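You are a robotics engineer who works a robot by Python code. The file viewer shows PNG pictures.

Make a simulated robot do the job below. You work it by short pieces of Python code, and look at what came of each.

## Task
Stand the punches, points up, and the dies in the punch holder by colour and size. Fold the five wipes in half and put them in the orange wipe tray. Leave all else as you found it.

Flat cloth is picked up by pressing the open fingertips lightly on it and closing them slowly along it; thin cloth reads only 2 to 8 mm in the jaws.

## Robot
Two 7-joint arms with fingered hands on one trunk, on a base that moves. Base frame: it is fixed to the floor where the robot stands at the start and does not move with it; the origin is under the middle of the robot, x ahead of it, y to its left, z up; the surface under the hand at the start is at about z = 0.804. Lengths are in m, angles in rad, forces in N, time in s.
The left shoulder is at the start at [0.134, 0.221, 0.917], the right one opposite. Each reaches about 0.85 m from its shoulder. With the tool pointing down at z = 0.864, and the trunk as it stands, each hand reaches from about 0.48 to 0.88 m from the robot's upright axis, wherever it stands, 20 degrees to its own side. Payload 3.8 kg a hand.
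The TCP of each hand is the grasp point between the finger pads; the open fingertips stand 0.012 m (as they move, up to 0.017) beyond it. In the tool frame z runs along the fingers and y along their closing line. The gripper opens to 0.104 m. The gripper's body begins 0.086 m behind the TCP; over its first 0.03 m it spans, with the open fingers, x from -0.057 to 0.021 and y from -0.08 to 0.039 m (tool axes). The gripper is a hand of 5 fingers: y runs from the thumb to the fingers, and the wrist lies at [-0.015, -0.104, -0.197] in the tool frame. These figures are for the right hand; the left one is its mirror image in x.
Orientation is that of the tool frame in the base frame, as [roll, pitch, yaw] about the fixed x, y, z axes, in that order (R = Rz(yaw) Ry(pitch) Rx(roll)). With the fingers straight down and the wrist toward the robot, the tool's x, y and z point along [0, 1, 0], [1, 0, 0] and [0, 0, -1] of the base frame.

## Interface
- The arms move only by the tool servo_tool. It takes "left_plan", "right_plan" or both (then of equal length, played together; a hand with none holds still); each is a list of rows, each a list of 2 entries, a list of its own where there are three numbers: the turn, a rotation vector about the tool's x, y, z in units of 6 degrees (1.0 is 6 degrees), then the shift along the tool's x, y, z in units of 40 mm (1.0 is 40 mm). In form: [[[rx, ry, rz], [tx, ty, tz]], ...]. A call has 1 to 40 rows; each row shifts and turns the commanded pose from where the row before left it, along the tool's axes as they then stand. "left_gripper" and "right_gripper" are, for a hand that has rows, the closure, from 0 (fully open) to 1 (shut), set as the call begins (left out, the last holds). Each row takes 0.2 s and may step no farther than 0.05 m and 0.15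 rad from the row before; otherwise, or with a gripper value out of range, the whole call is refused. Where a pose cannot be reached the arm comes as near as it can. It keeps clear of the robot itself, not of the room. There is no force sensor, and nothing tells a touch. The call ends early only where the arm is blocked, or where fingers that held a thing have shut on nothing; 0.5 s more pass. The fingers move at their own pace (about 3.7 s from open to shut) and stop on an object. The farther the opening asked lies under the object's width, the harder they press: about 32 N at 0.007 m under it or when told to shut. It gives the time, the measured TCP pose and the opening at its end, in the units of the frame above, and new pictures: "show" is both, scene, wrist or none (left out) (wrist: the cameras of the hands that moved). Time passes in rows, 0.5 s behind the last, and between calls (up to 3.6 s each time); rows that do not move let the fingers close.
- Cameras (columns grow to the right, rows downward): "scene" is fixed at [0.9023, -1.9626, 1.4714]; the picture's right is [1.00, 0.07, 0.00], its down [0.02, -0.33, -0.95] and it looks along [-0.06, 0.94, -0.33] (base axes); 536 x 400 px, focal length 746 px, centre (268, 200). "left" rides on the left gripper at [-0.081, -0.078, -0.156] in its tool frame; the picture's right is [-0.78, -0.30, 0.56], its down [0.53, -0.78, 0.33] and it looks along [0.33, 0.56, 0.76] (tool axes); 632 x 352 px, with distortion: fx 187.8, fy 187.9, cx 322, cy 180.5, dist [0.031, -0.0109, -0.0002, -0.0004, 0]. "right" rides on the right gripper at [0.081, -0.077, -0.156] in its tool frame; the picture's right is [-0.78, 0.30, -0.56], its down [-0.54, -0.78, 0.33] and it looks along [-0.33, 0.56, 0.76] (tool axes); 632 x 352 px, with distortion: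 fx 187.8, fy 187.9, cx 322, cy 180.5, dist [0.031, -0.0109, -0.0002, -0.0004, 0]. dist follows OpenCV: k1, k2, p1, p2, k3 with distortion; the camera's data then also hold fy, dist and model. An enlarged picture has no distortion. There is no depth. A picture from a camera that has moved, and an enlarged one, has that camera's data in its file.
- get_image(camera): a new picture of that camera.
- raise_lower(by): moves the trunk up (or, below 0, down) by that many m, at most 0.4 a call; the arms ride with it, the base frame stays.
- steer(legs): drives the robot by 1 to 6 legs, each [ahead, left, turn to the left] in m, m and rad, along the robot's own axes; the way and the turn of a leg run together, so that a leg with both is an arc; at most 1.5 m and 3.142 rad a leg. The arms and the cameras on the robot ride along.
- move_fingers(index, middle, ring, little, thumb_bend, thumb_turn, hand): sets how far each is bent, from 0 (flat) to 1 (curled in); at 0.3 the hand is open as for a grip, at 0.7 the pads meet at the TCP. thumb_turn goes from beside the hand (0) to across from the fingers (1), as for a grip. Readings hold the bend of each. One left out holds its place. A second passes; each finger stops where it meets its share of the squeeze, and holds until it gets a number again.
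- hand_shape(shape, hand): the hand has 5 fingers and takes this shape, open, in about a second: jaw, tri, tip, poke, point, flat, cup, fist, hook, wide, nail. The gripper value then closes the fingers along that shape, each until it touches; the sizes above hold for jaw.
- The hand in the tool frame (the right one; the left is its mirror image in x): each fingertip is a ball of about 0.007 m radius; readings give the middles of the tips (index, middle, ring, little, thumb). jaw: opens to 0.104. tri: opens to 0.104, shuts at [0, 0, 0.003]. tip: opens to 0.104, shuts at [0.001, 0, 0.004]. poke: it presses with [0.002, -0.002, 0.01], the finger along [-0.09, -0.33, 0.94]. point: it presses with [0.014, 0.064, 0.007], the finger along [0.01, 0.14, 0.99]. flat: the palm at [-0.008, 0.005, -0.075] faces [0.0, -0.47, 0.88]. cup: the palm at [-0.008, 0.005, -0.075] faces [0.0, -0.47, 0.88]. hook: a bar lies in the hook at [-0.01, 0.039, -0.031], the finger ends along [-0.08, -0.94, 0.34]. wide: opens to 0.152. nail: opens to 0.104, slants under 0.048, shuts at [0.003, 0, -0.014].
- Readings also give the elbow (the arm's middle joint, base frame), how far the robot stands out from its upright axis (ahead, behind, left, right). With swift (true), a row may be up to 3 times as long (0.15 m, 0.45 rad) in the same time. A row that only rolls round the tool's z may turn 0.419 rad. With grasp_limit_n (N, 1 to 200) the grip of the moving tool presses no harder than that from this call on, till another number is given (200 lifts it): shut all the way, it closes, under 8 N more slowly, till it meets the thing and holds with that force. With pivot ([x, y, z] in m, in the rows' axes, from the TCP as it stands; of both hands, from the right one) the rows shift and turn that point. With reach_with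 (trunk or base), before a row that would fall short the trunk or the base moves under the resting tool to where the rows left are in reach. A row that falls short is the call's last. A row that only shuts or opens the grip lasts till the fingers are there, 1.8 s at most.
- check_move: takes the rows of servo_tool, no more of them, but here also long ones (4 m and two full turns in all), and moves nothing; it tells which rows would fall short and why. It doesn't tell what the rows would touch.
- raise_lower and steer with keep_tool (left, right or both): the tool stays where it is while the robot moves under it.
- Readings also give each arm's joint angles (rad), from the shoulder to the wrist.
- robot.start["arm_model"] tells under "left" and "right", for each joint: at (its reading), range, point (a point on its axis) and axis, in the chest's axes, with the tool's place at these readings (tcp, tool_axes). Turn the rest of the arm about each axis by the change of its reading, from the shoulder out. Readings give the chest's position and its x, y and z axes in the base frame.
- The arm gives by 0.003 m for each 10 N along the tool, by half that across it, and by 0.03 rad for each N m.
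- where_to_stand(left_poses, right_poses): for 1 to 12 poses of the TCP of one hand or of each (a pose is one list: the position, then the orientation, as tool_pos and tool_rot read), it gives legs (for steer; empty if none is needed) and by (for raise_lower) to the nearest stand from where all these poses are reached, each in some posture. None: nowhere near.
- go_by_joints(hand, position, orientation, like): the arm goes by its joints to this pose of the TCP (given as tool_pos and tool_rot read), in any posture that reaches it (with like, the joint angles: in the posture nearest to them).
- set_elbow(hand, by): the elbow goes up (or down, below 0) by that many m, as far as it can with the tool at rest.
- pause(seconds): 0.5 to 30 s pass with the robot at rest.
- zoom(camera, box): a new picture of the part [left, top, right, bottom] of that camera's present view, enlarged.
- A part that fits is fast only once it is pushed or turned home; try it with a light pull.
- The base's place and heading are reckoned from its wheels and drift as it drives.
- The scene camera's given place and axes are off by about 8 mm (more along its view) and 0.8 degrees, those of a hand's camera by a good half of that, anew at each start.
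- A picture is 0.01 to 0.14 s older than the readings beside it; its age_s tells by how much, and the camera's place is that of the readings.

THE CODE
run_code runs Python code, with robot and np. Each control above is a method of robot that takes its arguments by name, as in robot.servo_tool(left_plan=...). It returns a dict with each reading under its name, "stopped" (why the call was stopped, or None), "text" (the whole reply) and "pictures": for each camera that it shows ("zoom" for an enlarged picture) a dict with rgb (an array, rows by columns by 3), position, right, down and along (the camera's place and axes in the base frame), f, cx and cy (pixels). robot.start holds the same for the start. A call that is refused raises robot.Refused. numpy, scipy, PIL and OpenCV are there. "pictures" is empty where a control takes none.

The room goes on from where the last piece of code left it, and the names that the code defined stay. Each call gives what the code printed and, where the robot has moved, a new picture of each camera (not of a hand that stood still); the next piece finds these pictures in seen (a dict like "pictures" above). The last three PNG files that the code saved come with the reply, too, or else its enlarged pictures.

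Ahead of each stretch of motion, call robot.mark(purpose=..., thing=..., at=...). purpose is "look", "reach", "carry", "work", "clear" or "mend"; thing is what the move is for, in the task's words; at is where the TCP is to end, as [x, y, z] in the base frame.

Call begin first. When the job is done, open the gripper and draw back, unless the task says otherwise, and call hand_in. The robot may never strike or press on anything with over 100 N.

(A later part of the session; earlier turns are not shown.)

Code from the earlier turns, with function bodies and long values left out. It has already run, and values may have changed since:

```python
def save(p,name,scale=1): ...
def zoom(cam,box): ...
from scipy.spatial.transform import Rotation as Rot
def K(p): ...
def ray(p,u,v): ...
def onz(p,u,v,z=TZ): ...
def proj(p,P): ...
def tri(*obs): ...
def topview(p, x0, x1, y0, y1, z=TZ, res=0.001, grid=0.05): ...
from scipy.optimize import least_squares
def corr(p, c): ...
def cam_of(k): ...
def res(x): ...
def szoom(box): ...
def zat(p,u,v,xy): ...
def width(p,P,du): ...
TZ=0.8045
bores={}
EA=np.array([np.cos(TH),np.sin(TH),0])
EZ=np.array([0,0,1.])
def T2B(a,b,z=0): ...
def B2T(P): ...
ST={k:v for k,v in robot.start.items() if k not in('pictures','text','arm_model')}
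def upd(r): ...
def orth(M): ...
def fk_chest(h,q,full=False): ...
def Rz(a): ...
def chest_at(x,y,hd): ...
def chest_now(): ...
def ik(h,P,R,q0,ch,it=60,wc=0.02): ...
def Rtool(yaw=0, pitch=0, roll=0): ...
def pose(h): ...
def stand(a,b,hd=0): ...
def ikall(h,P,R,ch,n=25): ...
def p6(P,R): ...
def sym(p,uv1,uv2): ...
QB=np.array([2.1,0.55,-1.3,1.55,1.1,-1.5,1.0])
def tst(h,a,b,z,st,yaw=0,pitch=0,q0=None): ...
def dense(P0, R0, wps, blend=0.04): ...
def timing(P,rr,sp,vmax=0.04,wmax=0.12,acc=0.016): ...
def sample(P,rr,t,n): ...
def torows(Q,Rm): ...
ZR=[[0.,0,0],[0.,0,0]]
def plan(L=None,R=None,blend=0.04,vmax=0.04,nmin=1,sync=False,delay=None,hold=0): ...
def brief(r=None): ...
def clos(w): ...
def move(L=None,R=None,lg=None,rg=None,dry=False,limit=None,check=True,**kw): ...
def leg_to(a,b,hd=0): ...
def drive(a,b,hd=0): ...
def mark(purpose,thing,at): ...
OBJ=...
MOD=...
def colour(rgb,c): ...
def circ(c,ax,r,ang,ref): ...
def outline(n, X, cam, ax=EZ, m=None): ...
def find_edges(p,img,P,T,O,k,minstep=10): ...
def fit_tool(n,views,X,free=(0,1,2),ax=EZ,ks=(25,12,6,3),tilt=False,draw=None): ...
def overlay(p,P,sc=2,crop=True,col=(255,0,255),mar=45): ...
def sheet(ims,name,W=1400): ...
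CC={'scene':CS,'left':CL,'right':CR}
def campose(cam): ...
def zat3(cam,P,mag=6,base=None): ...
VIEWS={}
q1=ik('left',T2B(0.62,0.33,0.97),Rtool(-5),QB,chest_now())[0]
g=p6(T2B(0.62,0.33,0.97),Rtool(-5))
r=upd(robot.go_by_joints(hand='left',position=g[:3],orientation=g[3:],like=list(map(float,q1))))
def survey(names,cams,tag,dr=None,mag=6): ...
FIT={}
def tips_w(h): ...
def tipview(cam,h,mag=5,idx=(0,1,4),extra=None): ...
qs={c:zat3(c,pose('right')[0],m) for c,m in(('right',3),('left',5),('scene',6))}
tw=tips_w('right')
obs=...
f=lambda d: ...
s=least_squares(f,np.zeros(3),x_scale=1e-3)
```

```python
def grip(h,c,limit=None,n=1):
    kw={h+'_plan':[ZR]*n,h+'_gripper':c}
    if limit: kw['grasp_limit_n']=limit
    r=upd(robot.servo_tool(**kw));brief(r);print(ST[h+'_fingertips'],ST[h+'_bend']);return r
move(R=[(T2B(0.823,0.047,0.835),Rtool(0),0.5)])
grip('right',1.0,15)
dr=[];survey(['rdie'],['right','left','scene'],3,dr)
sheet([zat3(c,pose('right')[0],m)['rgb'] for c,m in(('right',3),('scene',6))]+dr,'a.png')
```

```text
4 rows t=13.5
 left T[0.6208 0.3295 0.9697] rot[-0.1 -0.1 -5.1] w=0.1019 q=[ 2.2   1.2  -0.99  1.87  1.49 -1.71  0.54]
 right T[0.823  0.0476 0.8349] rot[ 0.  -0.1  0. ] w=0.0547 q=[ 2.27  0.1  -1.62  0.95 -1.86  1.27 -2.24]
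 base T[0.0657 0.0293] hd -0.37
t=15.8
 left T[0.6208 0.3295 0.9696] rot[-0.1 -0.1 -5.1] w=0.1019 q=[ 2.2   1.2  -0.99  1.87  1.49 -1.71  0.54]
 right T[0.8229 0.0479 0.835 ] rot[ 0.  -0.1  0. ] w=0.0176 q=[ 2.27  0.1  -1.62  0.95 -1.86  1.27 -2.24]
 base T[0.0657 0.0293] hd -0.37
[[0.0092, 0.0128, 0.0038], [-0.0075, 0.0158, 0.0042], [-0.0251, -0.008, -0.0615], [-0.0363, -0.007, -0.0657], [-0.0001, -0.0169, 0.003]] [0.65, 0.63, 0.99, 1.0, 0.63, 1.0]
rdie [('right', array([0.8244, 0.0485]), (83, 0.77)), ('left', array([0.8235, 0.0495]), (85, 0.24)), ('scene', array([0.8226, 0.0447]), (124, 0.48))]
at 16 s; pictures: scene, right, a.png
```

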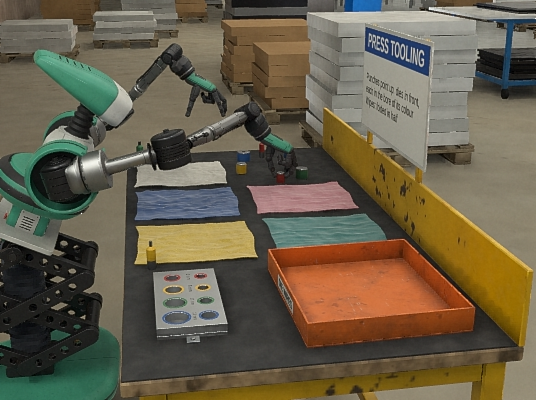

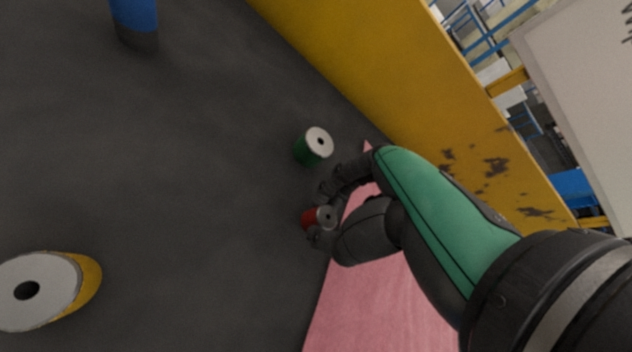

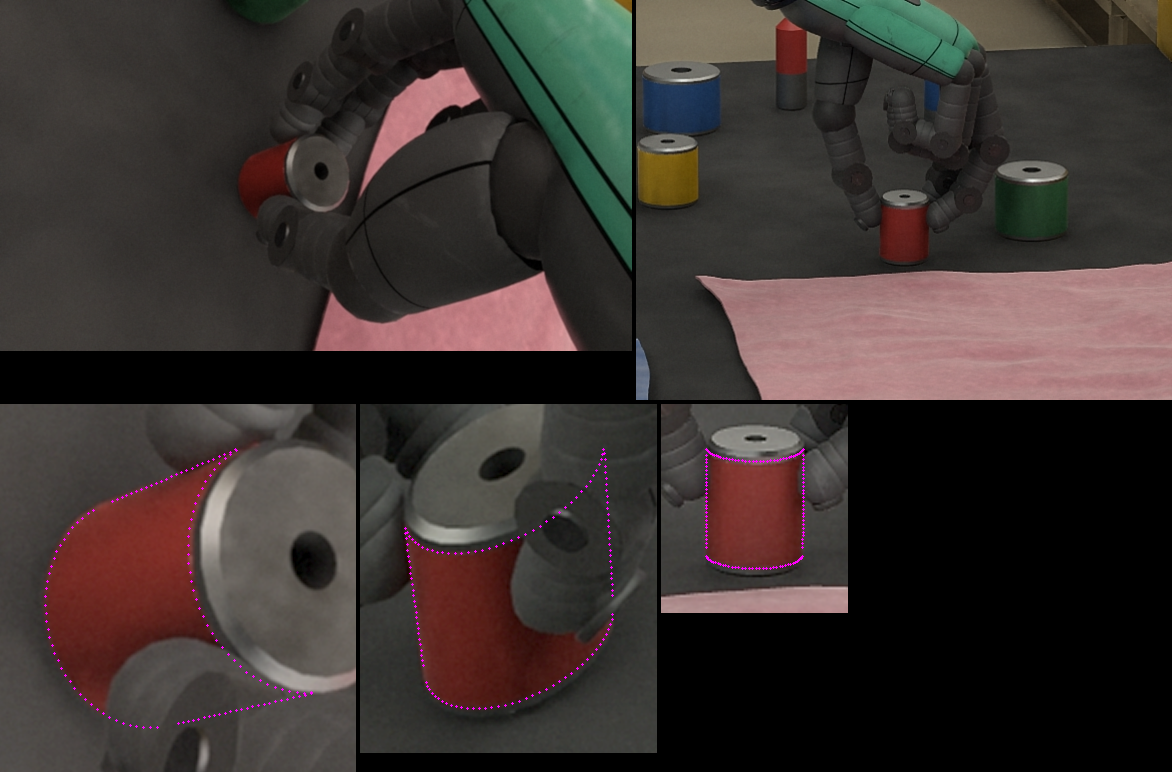

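```python
HELD={}
def record(h,n,X):
    P,R=pose(h);HELD[h]=dict(n=n,t=R.T@(X-P),ax=R.T@EZ);print('in hand',HELD[h])
record('right','rdie',FIT[('rdie','right',3)])
mark('carry','red die',T2B(0.457,-0.667,0.845))
move(R=[(T2B(0.823,0.047,0.90),Rtool(0),0.6),(T2B(0.64,-0.11,0.92),Rtool(0))],
     L=[(T2B(0.71,0.19,0.915),Rtool(-5)),(T2B(0.718,0.178,0.872),Rtool(-5),0.7)],lg=clos(0.063),delay={'left':5})
dr=[];survey(['ydie','gdie','bdie'],['left'],4,dr)
sheet([tipview(c,'left',m) for c,m in(('left',3),('right',4),('scene',6))],'a.png')
print(ST['left_fingertips'])
```

```text
in hand {'n': 'rdie', 't': array([0.0006, 0.0014, 0.0305]), 'ax': array([ 0.    ,  0.0016, -1.    ])}
14 rows t=19.7
 left T[0.717  0.1792 0.8719] rot[-0.1  0.1 -5.2] w=0.0626 q=[ 2.07  0.79 -1.18  1.74  1.19 -1.54  0.8 ]
 right T[ 0.6407 -0.1104  0.9204] rot[0.1 0.3 0. ] w=0.0166 q=[ 2.5   0.88 -1.5   1.94 -1.69  1.55 -2.08]
 base T[0.0657 0.0293] hd -0.37
numpy/_core/fromnumeric.py:3860: RuntimeWarning: Mean of empty slice.
  return _methods._mean(a, axis=axis, dtype=dtype,
numpy/_core/_methods.py:144: RuntimeWarning: invalid value encountered in scalar divide
  ret = ret.dtype.type(ret / rcount)
ydie [('left', array([0.718, 0.178]), (0, nan))]
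gdie [('left', array([0.8952, 0.0879]), (127, 0.65))]
bdie [('left', array([0.7462, 0.325 ]), (57, 0.28))]
[[-0.0087, 0.0387, 0.0034], [0.0087, 0.0381, 0.0043], [0.0252, -0.0072, -0.055], [0.0365, -0.0075, -0.0628], [0.0003, -0.0385, 0.003]]
at 20 s; pictures: scene, right, left, a.png
```

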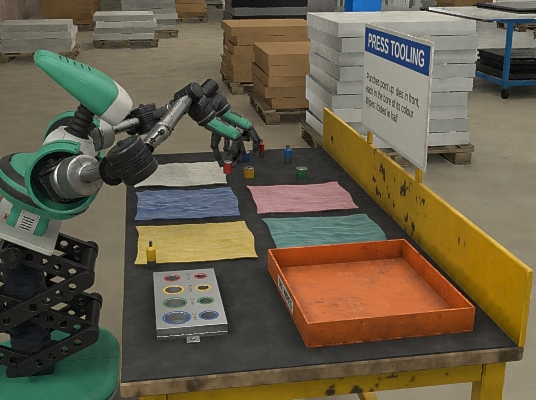

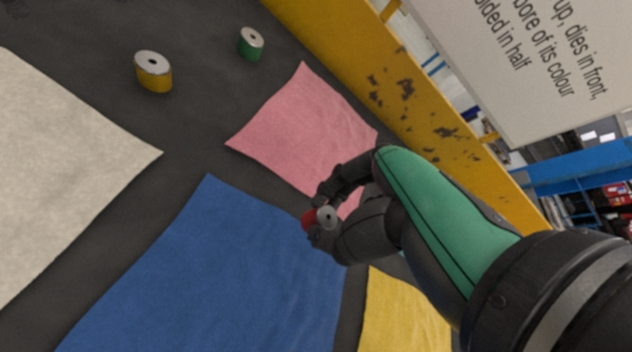

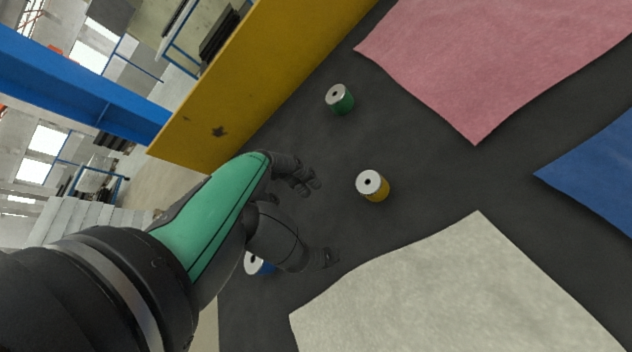

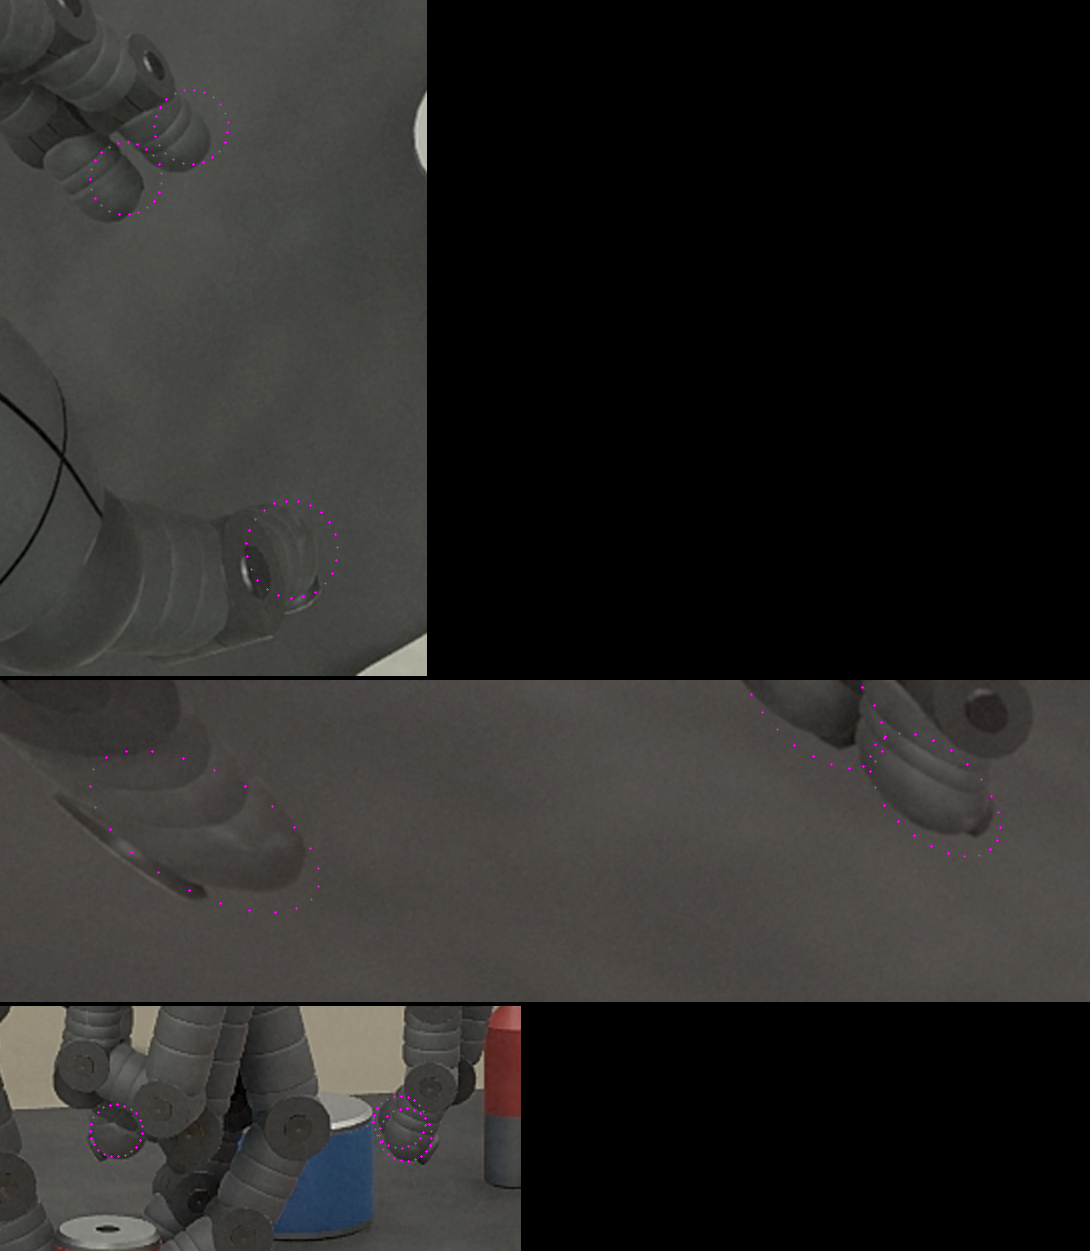

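```python
pl=campose('left');X=onz(pl,368,182,TZ+0.033);print(B2T(X))
OBJ['ydie']=np.r_[B2T(X)[:2],TZ]
dr=[];survey(['ydie','gdie'],['left','right','scene'],5,dr);survey(['bpunch','rpunch','ypunch'],['scene'],5,dr)
sheet(dr,'a.png')
```

```text
[0.7343 0.1249 0.8375]
ydie [('left', array([0.7351, 0.1251]), (129, 0.27)), ('right', array([0.7352, 0.1235]), (130, 0.57)), ('scene', array([0.7351, 0.1183]), (128, 0.36))]
gdie [('left', array([0.8952, 0.0879]), (126, 0.66)), ('right', array([0.8967, 0.087 ]), (128, 0.85)), ('scene', array([0.8969, 0.0817]), (127, 0.47))]
bpunch [('scene', array([0.8879, 0.2586]), (99, 0.24))]
rpunch [('scene', array([0.8142, 0.3517]), (100, 0.2))]
ypunch []
at 20 s; pictures: a.png
```

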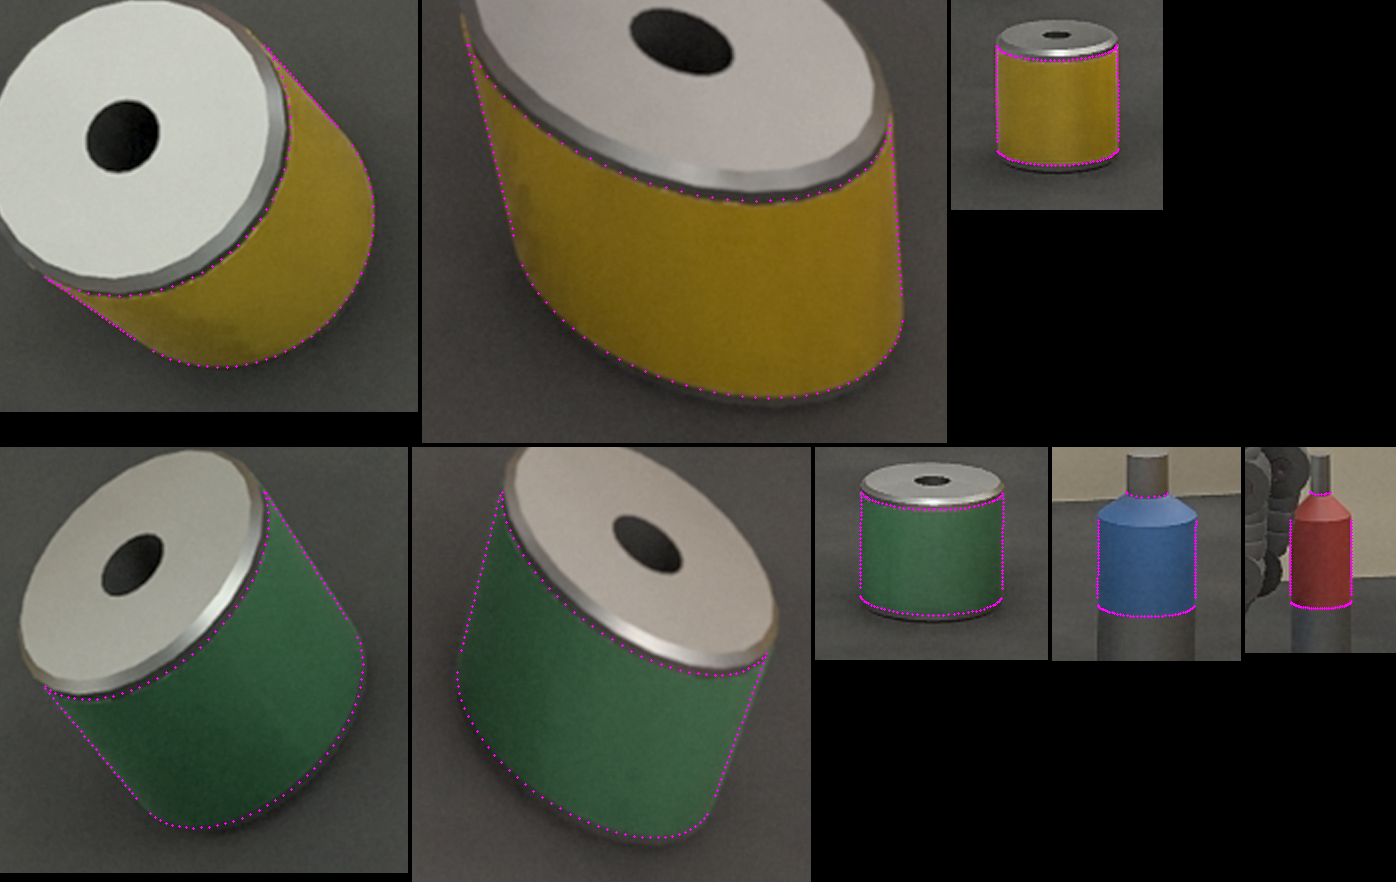

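```python
OBJ['ydie']=np.array([0.7351,0.1248,TZ]);OBJ['ypunch']=np.array([0.4168,-0.6179,TZ])
mark('reach','yellow die',T2B(0.7365,0.1248,0.8305))
move(L=[(T2B(0.7365,0.1248,0.868),Rtool(-5)),(T2B(0.7365,0.1248,0.8305),Rtool(-5),0.4)],blend=0.014)
def intool(h,n,tag):
    survey([n],[h],tag);X=FIT[(n,h,tag)];P,R=pose(h);t=R.T@(X-P);print('tool-frame place',t);return t
t=intool('left','ydie',6)
if np.linalg.norm(t[:2])<0.005:
    grip('left',1.0,15)
    dr=[];survey(['ydie'],['left','right','scene'],7,dr)
    sheet([zat3(c,pose('left')[0],m)['rgb'] for c,m in(('left',3),('scene',6))]+dr,'a.png')
```

```text
6 rows t=21.3
 left T[0.7366 0.1242 0.8305] rot[-0.  -0.1 -4.7] w=0.0626 q=[ 2.04  0.65 -1.27  1.68  1.09 -1.48  0.9 ]
 right T[ 0.6407 -0.1104  0.9204] rot[0.1 0.3 0. ] w=0.0166 q=[ 2.51  0.88 -1.5   1.94 -1.69  1.56 -2.08]
 base T[0.0657 0.0293] hd -0.37
ydie [('left', array([0.7351, 0.1249]), (125, 0.48))]
tool-frame place [ 0.0006 -0.0016  0.026 ]
t=23.8
 left T[0.7365 0.1246 0.8307] rot[-0.  -0.1 -4.7] w=0.0216 q=[ 2.04  0.65 -1.27  1.68  1.09 -1.48  0.9 ]
 right T[ 0.6407 -0.1103  0.9204] rot[0.1 0.3 0. ] w=0.0158 q=[ 2.51  0.88 -1.5   1.94 -1.69  1.56 -2.08]
 base T[0.0657 0.0293] hd -0.37
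[[-0.008, 0.0163, 0.0046], [0.0093, 0.013, 0.0032], [0.0249, -0.0076, -0.0603], [0.0367, -0.0072, -0.0669], [0.0001, -0.023, 0.0027]] [0.62, 0.66, 0.99, 1.0, 0.59, 1.0]
ydie [('left', array([0.7342, 0.1243]), (95, 0.22)), ('right', array([0.7346, 0.1232]), (97, 0.58)), ('scene', array([0.7344, 0.1179]), (122, 0.4))]
at 24 s; pictures: scene, left, a.png
```

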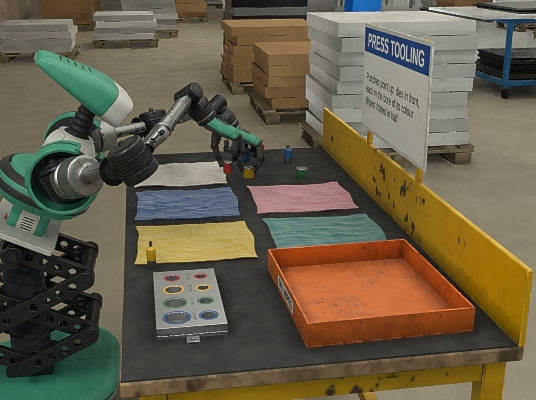

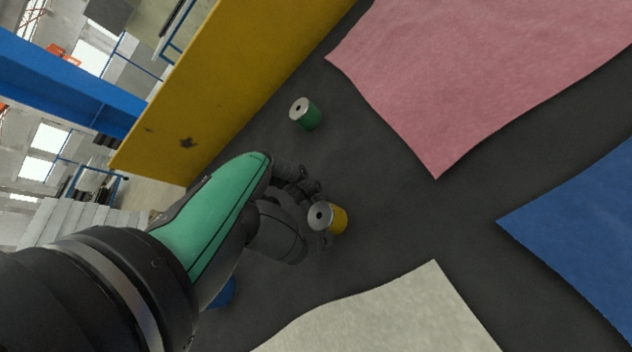

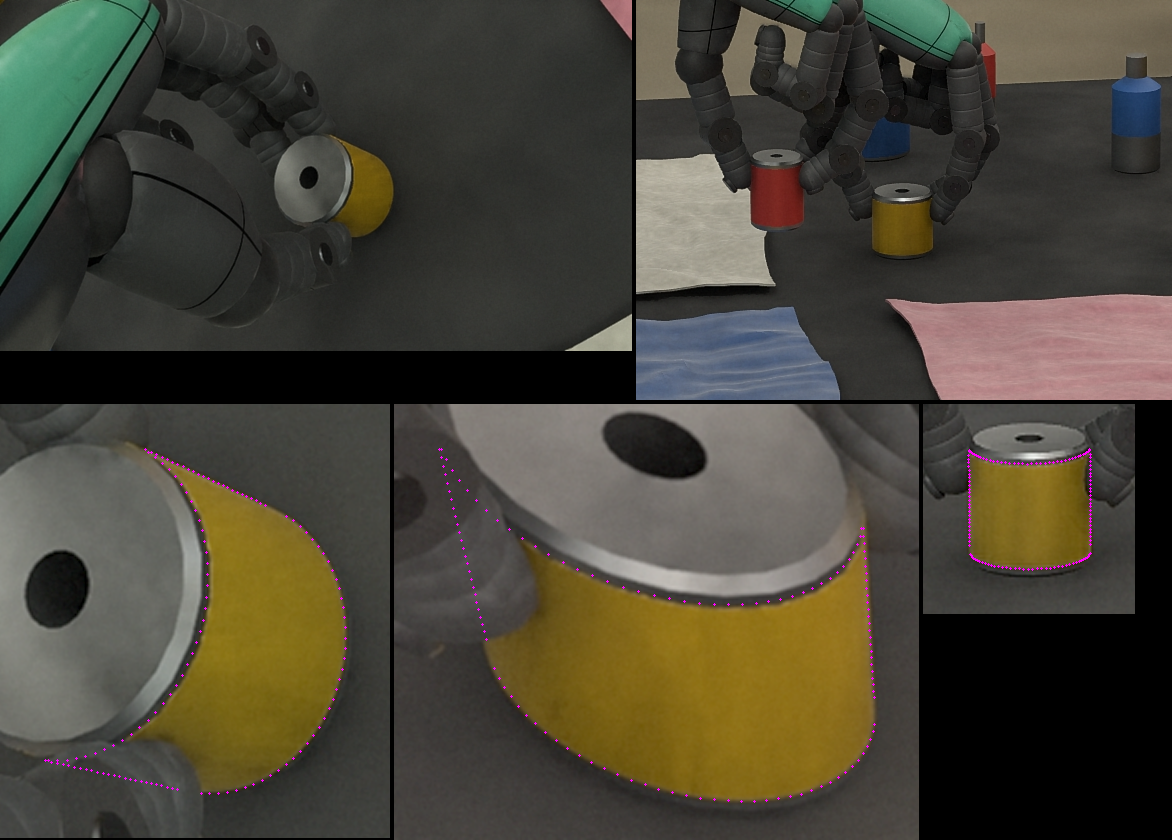

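```python
record('left','ydie',FIT[('ydie','left',7)])
# holder model from the scene camera
def ring_pts(c,r,n=60):
    p,t,rad=circ(c,EZ,r,np.linspace(0,2*np.pi,n,endpoint=False),EA);return p,t,rad
def fit_ring(n,p,X,r,ks=(10,5,3)):
    X=np.array(X,float);im=colour(p['rgb'],n[0])
    for k in ks:
        e,nn,ok=find_edges(p,im,*ring_pts(X,r),k)
        f=lambda x:((proj(p,ring_pts(X+[x[0],x[1],0],r+x[2])[0])-e)*nn).sum(1)[ok]
        s=least_squares(f,np.zeros(3),loss='cauchy',f_scale=0.7,x_scale=1e-3);X=X+[s.x[0],s.x[1],0];r+=s.x[2]
    return X,r,ok.sum(),np.median(np.abs(s.fun))
ph=szoom([146,264,236,331]);RING={}
for n in bores:
    X,r_,k,e=fit_ring(n,ph,bores[n],MOD[n]['r']+0.0055);RING[n]=(X,r_);print(n,B2T(X),round(r_,5),round(r_-MOD[n]['r'],5),k,round(e,2))
mark('carry','red die',T2B(0.457,-0.667,0.845))
b0=B2T(ST['robot x, y, heading'][:2])
move(L=[(T2B(0.7365,0.1248,0.90),Rtool(-5),0.6),(T2B(b0[0]+0.56,b0[1]+0.29,0.925),Rtool(-5))],R=[(T2B(b0[0]+0.537,b0[1]+0.005,0.925),Rtool(0))],delay={'right':6})
drive(-0.08,-0.675)
```

```text
in hand {'n': 'ydie', 't': array([-0.0005, -0.0023,  0.0262]), 'ax': array([ 0.    ,  0.0026, -1.    ])}
rdie [ 0.4574 -0.6667  0.8277] 0.01766 0.00516 60 0.01
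ydie [ 0.4574 -0.7252  0.8277] 0.02112 0.00512 60 0.01
gdie [ 0.4575 -0.7858  0.8277] 0.02411 0.00541 60 0.02
bdie [ 0.4575 -0.8494  0.8277] 0.02712 0.00532 60 0.02
rpunch [ 0.5174 -0.6666  0.8277] 0.01415 0.00535 60 0.02
ypunch [ 0.5174 -0.7252  0.8277] 0.01564 0.00524 60 0.02
gpunch [ 0.5175 -0.7857  0.8277] 0.01711 0.00511 60 0.02
bpunch [ 0.5175 -0.8493  0.8277] 0.01915 0.00545 60 0.01
13 rows t=27.1
 left T[0.6272 0.3193 0.9261] rot[ 0.1  0.4 -5.1] w=0.0194 q=[ 2.1   1.24 -1.01  1.95  1.46 -1.62  0.58]
 right T[0.6028 0.0349 0.9247] rot[-0.1 -0.1  0. ] w=0.0158 q=[ 2.56  0.46 -1.5   1.85 -1.67  1.62 -1.76]
 base T[0.0657 0.0293] hd -0.37
t=31.1
 left T[ 0.4813 -0.3752  0.925 ] rot[ 0.1  0.4 -4.8] w=0.0191 q=[ 2.1   1.25 -1.01  1.96  1.46 -1.62  0.58]
 right T[ 0.4586 -0.6597  0.9241] rot[-0.1  0.   0.3] w=0.0158 q=[ 2.56  0.46 -1.5   1.85 -1.67  1.62 -1.76]
 base T[-0.0815 -0.6693] hd 0.03
at 31 s; pictures: scene, right, left, 131_zoom.png
```

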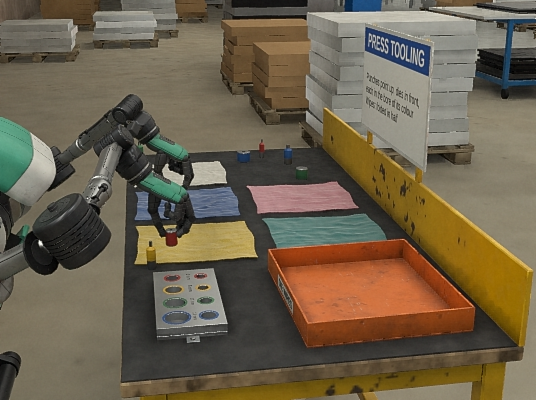

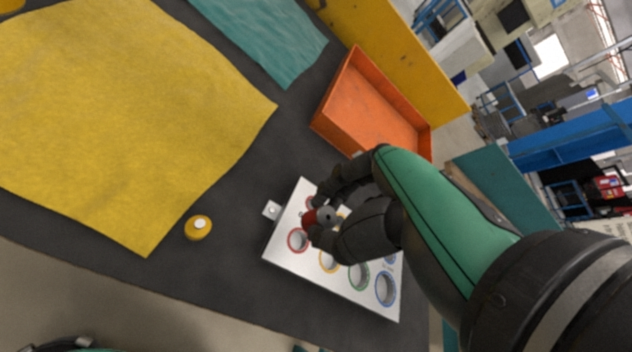

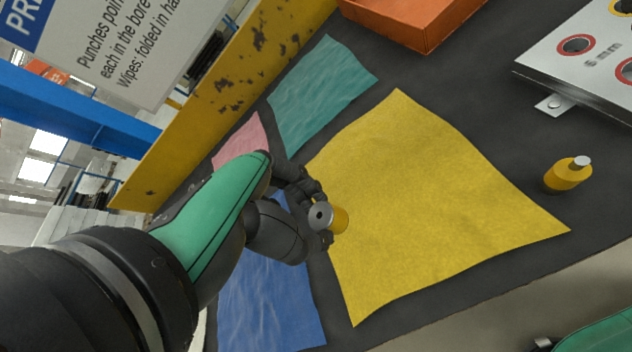

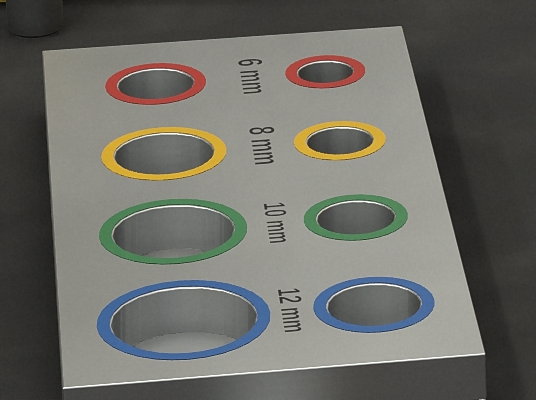

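```python
for n,r_ in dict(rdie=.01245,ydie=.01592,gdie=.0189,bdie=.0219,rpunch=.0089,ypunch=.0104,gpunch=.01195,bpunch=.0139).items(): MOD[n]['r']=r_
HC=np.mean([RING[n][0] for n in RING],0)
def hT(x,P): return (np.atleast_2d(P)-HC)@Rot.from_rotvec(x[3:6]).as_matrix().T+HC+x[:3]
def ringT(x,n):
    p,t,rad=ring_pts(*RING[n]);Rm=Rot.from_rotvec(x[3:6]).as_matrix();return hT(x,p),t@Rm.T,rad@Rm.T
def fit_holder(views,x0,names=None,free=(0,1,2,5),ks=(12,6,3,2),draw=None):
    x=np.array(x0,float);names=names or list(RING);ims=[{c:colour(p['rgb'],c) for c in'rygb'} for p in views];free=list(free)
    for k in ks:
        E=[(p,n,find_edges(p,im[n[0]],*ringT(x,n),k,minstep=18)) for p,im in zip(views,ims) for n in names]
        def f(d):
            y=x.copy();y[free]+=d
            return np.concatenate([((proj(p,ringT(y,n)[0])-e)*nn).sum(1)[ok] for p,n,(e,nn,ok) in E])
        s=least_squares(f,np.zeros(len(free)),loss='cauchy',f_scale=max(0.4,k/6),x_scale=1e-3);x[free]+=s.x
    if draw is not None:
        for p in views: draw.append(overlay(p,np.vstack([ringT(x,n)[0][::2] for n in names]),sc=1,crop=False))
    return x,(len(s.fun),round(float(np.median(np.abs(s.fun))),2))
pr=campose('right');pl=campose('left')
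print('rdie ring seen at',B2T(onz(pr,297.5,241,0.8277)),'bdie',B2T(onz(pr,386,289,0.8277)),'rpunch(left)',B2T(onz(pl,576,45,0.8277)))
hx=np.zeros(6);hx[:3]=onz(pr,297.5,241,0.8277)-RING['rdie'][0]
dr=[];v=[zat3('right',hT(hx,RING['ydie'][0])[0],3,pr)]
hx,info=fit_holder(v,hx,draw=dr);print(B2T(hx[:3]),np.degrees(hx[3:]),info,B2T(hT(hx,RING['rdie'][0])[0]))
hx6,info=fit_holder(v,hx,free=range(6),ks=(3,2));print(B2T(hx6[:3]),np.degrees(hx6[3:]),info,B2T(hT(hx6,RING['rdie'][0])[0]))
def held_fit(h,draw=None,free=(0,1),tilt=False):
    P,R=pose(h);H=HELD[h];X=P+R@H['t'];ax=R@H['ax'];q=zat3(h,X+ax*MOD[H['n']]['h']*0.5,5 if 'die' in H['n'] else 4.5)
    return fit_tool(H['n'],[q],X,free=free,ax=ax,ks=(8,4,2),tilt=tilt,draw=draw),X
for h in('right','left'):
    (Y,info),X=held_fit(h,dr);print(h,'carried',B2T(X),'fit',B2T(Y),info)
    (Y,ax,info),X=held_fit(h,None,(0,1,2),True);print('   free',B2T(Y),B2T(ax),info)
sheet(dr,'a.png')
```

```text
rdie ring seen at [ 0.4551 -0.682   0.8277] bdie [ 0.4552 -0.8658  0.8277] rpunch(left) [ 0.5162 -0.6824  0.8277]
[-0.0004 -0.0177 -0.0016] [ 0.      0.     -0.2911] (245, 0.25) [ 0.4574 -0.6842  0.8261]
[-0.0002 -0.0182 -0.0024] [-0.2825  0.1524 -0.3543] (246, 0.25) [ 0.4577 -0.6847  0.825 ]
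right carried [ 0.46   -0.6591  0.8936] fit [ 0.46   -0.6598  0.8936] (69, 0.64)
   free [ 0.4633 -0.6626  0.8856] [ 0.0099 -0.0308  0.9995] (75, 0.22)
left carried [ 0.4788 -0.3754  0.8988] fit [ 0.4791 -0.3761  0.8988] (54, 0.44)
   free [ 0.4821 -0.3737  0.8907] [0.027  0.0295 0.9992] (64, 0.19)
at 31 s; pictures: a.png
```

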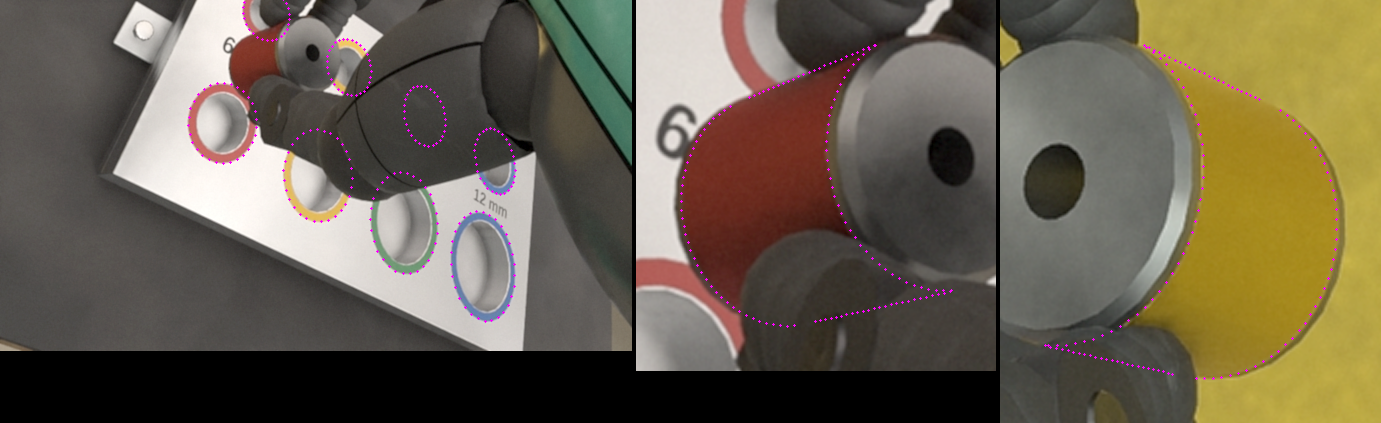

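```python
def to_scene(p,x):
    # carry a hand-camera view from the drifted robot frame into the scene camera's frame by the holder pose x
    Rm=Rot.from_rotvec(x[3:6]).as_matrix();q=dict(p)
    q['position']=Rm.T@(p['position']-HC-x[:3])+HC
    for k in('right','down','along'): q[k]=Rm.T@p[k]
    return q
def align(h,tilt=True,use_scene=True):
    global hx
    n=HELD[h]['n'];P,R=pose(h);X=P+R@HELD[h]['t'];ax=R@HELD[h]['ax'];dr=[];pb=campose(h)
    v=[zat3(h,hT(hx,RING[n][0])[0],2.4,pb)]
    hx,info=fit_holder(v,hx,draw=dr);B=hT(hx,RING[n][0])[0];print('holder',B2T(hx[:3]),round(np.degrees(hx[5]),2),info,'bore',B2T(B))
    q=zat3(h,X+ax*MOD[n]['h']*0.5,5 if 'die' in n else 4.5,pb)
    print('carried - bore (mm)',B2T(X-B)*1000)
    Y,info=fit_tool(n,[q],X,free=(0,1),ax=ax,ks=(8,4,2));print('hand cam, z fixed ',B2T(Y-B)*1000,info)
    out=Y-B
    if use_scene:
        Rm=Rot.from_rotvec(hx[3:6]).as_matrix();Xs=Rm.T@(Y-HC-hx[:3])+HC
        qs=zat3('scene',Xs+[0,0,0.015],6);qh=to_scene(q,hx)
        Y2,info=fit_tool(n,[qh,qs],Xs,ax=ax,ks=(14,8,4,2));print('joint, upright    ',B2T(Y2-RING[n][0])*1000,info)
        Y3,a3,info=fit_tool(n,[qh,qs],Y2,ax=ax,ks=(4,2),tilt=True,draw=dr);print('joint, with tilt  ',B2T(Y3-RING[n][0])*1000,'tilt deg',np.degrees(B2T(a3)[:2]),info)
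        dr.append(qs['rgb']);out=Y2-RING[n][0]
    else: dr.append(overlay(q,outline(n,Y,q['position'],ax)[0]))
    sheet(dr,'a.png');return out
def hover(h,up=0.008,yaw=0,via=None,**kw):
    R=Rtool(yaw);B=hT(hx,RING[HELD[h]['n']][0])[0];P=B+[0,0,up]-R@HELD[h]['t']
    return [(P+[0,0,0.03],R),(P,R,0.6)]
move(R=hover('right'),blend=0.02)
d=align('right')
```

```text
5 rows t=32.6
 left T[ 0.4814 -0.3761  0.9257] rot[ 0.1  0.4 -4.8] w=0.0191 q=[ 2.1   1.25 -1.01  1.96  1.46 -1.62  0.58]
 right T[ 0.4564 -0.6864  0.8645] rot[-0.1  0.   0.2] w=0.0158 q=[ 2.47  0.58 -1.56  2.02 -1.77  1.56 -1.7 ]
 base T[-0.0816 -0.6696] hd 0.03
holder [-0.0003 -0.0179 -0.0015] -0.25 (172, 0.29) bore [ 0.4575 -0.6844  0.8262]
carried - bore (mm) [ 0.2827 -1.4541  7.8378]
hand cam, z fixed  [-0.6079 -2.1224  7.8378] (56, 0.71)
joint, upright     [ 0.1382 -2.553   6.943 ] (137, 0.31)
joint, with tilt   [ 0.1262 -1.7376  6.6879] tilt deg [-0.0088 -1.5012] (174, 0.52)
at 33 s; pictures: scene, right, a.png
```

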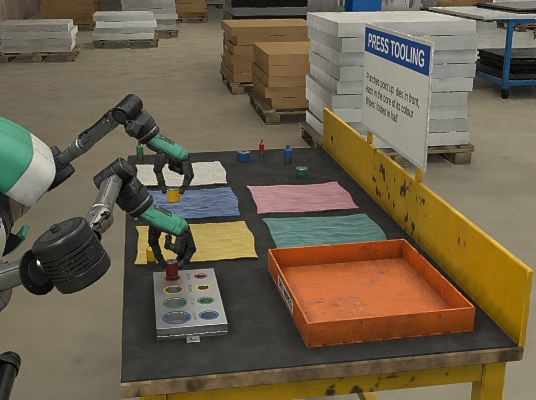

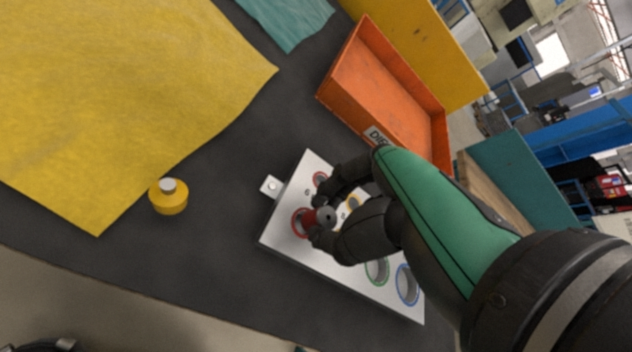

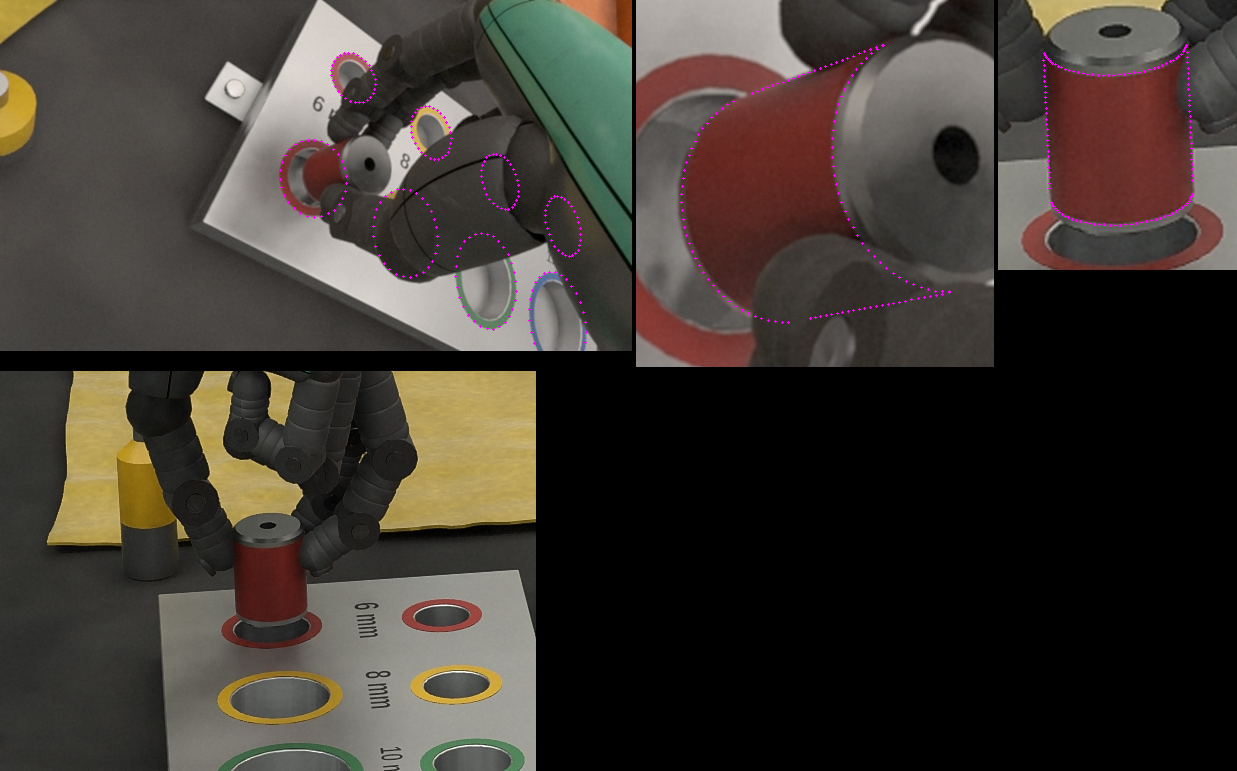

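```python
def insert(h,dT,depth,pre=0.003):
    P,R=pose(h);d=T2B(*dT)
    P1=P-[d[0],d[1],d[2]-pre];P2=P-[d[0],d[1],d[2]+depth]
    Q=[P,P+(P1-P)*0.7,P1]+[P1+(P2-P1)*s for s in(0.12,0.3,0.55,0.8,1.0)]
    rows=torows(np.array(Q),[R]*len(Q))
    r=upd(robot.servo_tool(**{h+'_plan':rows}));brief(r);print('aim',B2T(P2));return r
insert('right',(0.0001,-0.002,0.0069),0.0132)
def look_in(h):
    q=zat3('scene',RING[HELD[h]['n']][0]+[0,0,.015],6);q2=zat3(h,pose(h)[0]-[0,0,.01],3);n=HELD[h]['n']
    Y,info=fit_tool(n,[q],RING[n][0]-[0,0,.013],free=(0,2),ks=(10,5,2));print('scene: foot - bore mouth (mm)',B2T(Y-RING[n][0])*1000,info)
    sheet([q['rgb'],q2['rgb']],'a.png')
look_in('right')
```

```text
t=34.6
 left T[ 0.4814 -0.3762  0.9257] rot[ 0.1  0.4 -4.8] w=0.0191 q=[ 2.1   1.25 -1.01  1.96  1.46 -1.62  0.58]
 right T[ 0.4563 -0.6842  0.8449] rot[-0.1 -0.1  0.2] w=0.0166 q=[ 2.44  0.57 -1.58  2.05 -1.81  1.54 -1.67]
 base T[-0.0816 -0.6696] hd 0.03
aim [ 0.4563 -0.6844  0.8444]
scene: foot - bore mouth (mm) [  0.1698  -0.0409 -13.1184] (50, 0.26)
at 35 s; pictures: scene, right, a.png
```

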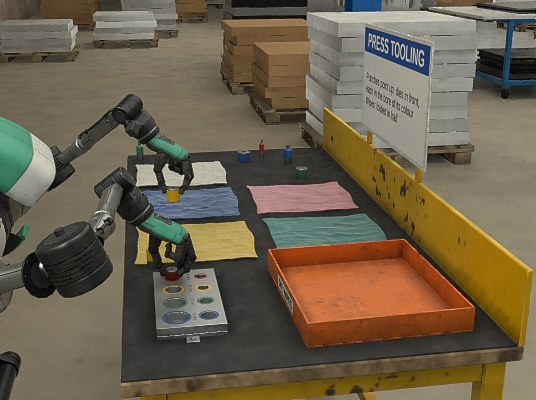

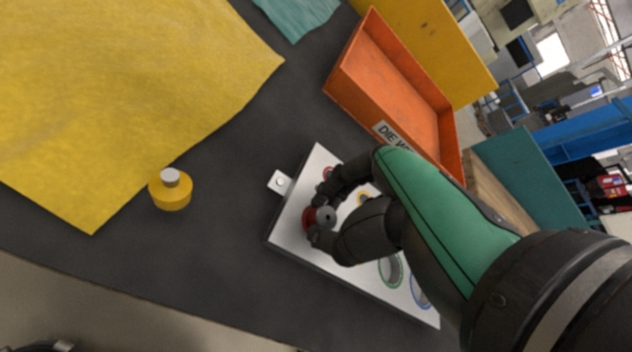

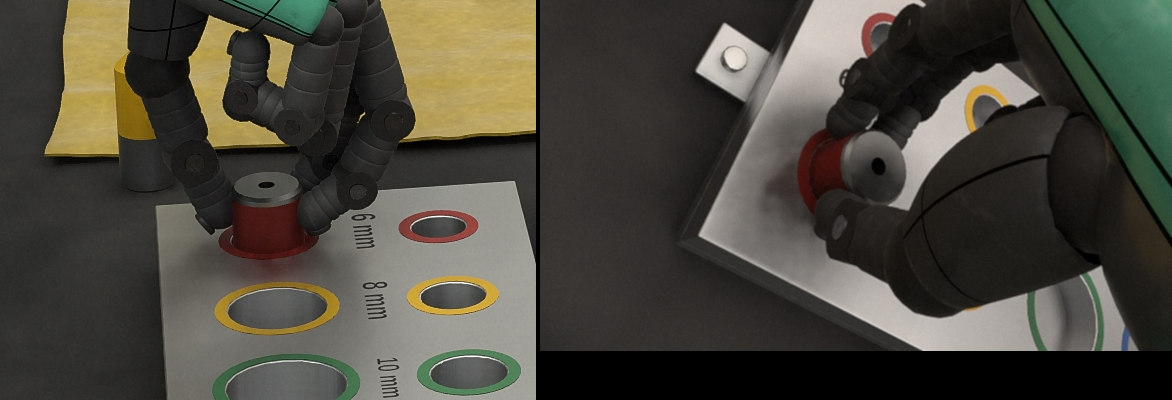

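```python
P,R=pose('right')
mark('clear','red die',T2B(0.52,-0.99,0.925))
move(R=[(P+[0,0,0.06],R,0.6),(T2B(0.52,-0.99,0.925),Rtool(0))],rg=clos(0.068),delay={'right':4})
hv=hover('left',0.010,-5)
mark('carry','yellow die',hv[-1][0]-[0,0,0.022])
move(L=[(hv[0][0]+T2B(0.005,0.03,0.03),hv[0][1])]+hv,blend=0.02)
d=align('left')
```

```text
17 rows t=39.7
 left T[ 0.4813 -0.3761  0.9257] rot[ 0.1  0.4 -4.8] w=0.0205 q=[ 2.1   1.25 -1.01  1.96  1.46 -1.62  0.58]
 right T[ 0.5189 -0.9898  0.9245] rot[ 0.2 -0.3 -0.1] w=0.0695 q=[ 2.46  1.25 -1.47  1.81 -1.66  1.48 -2.57]
 base T[-0.0816 -0.6696] hd 0.03
13 rows t=42.8
 left T[ 0.4586 -0.743   0.8615] rot[-0.2 -0.  -4.9] w=0.0205 q=[ 2.24  0.26 -1.36  1.81  1.19 -1.7   1.4 ]
 right T[ 0.5188 -0.9904  0.9241] rot[ 0.2 -0.3 -0.1] w=0.0695 q=[ 2.46  1.25 -1.47  1.82 -1.67  1.48 -2.57]
 base T[-0.0816 -0.6696] hd 0.03
holder [-0.0005 -0.0161 -0.0033] -0.36 (247, 0.31) bore [ 0.4571 -0.7412  0.8244]
carried - bore (mm) [-0.8624 -2.2066 10.9165]
hand cam, z fixed  [-0.7647 -1.9602 10.9165] (83, 0.26)
joint, upright     [ 0.5575 -1.0201  8.0801] (193, 0.5)
joint, with tilt   [ 0.2923 -1.0102  7.8928] tilt deg [1.0149 0.3323] (196, 0.49)
at 43 s; pictures: scene, right, left, a.png
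```

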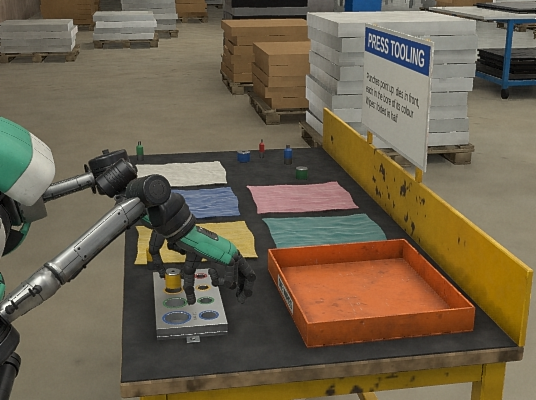

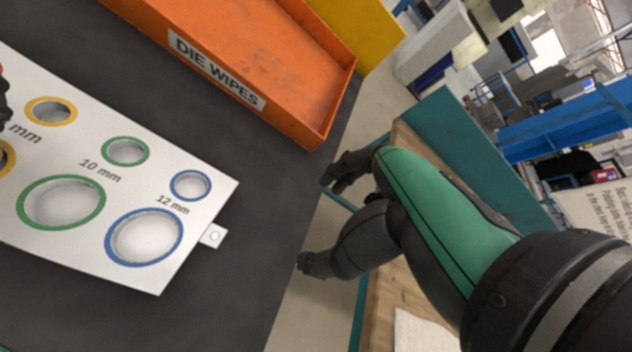

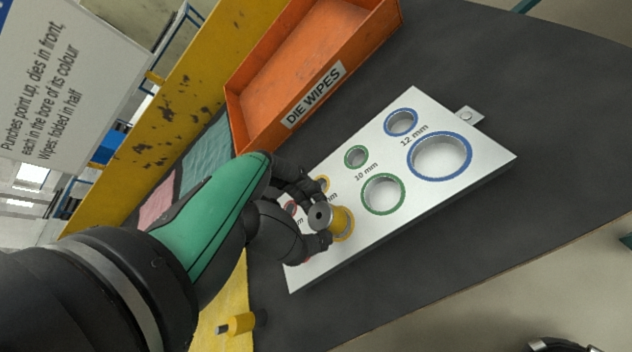

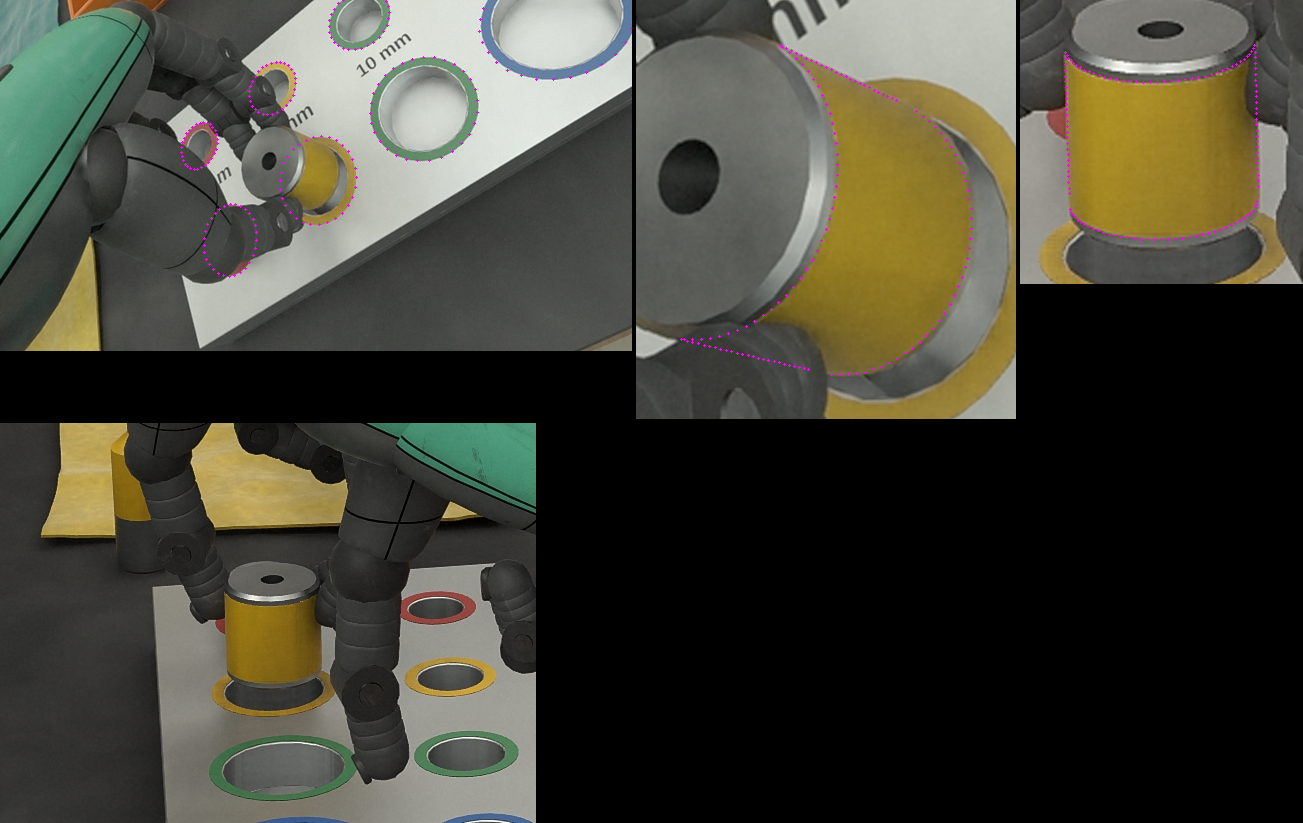

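```python
insert('left',(0.0004,-0.001,0.008),0.014)
look_in('left')
p2=campose('right')
for z in(0.7,0.8,0.9): print(z,[B2T(onz(p2,u,v,z))[:2].round(2) for u,v in[(392,122),(377,240),(365,345)]])
save(zoom('right',[280,60,632,352]),'b.png')
```

```text
t=44.5
 left T[ 0.459  -0.7424  0.8404] rot[-0.3  0.1 -4.9] w=0.0205 q=[ 2.2   0.28 -1.38  1.84  1.15 -1.67  1.42]
 right T[ 0.5187 -0.9903  0.9241] rot[ 0.2 -0.3 -0.1] w=0.0695 q=[ 2.46  1.25 -1.47  1.82 -1.67  1.48 -2.57]
 base T[-0.0816 -0.6696] hd 0.03
aim [ 0.4582 -0.742   0.8395]
scene: foot - bore mouth (mm) [  1.0102  -0.2435 -13.4676] (62, 0.55)
0.7 [array([ 1.19, -1.28]), array([ 0.66, -1.29]), array([ 0.43, -1.3 ])]
0.8 [array([ 0.99, -1.18]), array([ 0.6 , -1.19]), array([ 0.43, -1.19])]
0.9 [array([ 0.79, -1.08]), array([ 0.54, -1.08]), array([ 0.44, -1.09])]
at 44 s; pictures: scene, left, a.png, b.png
```

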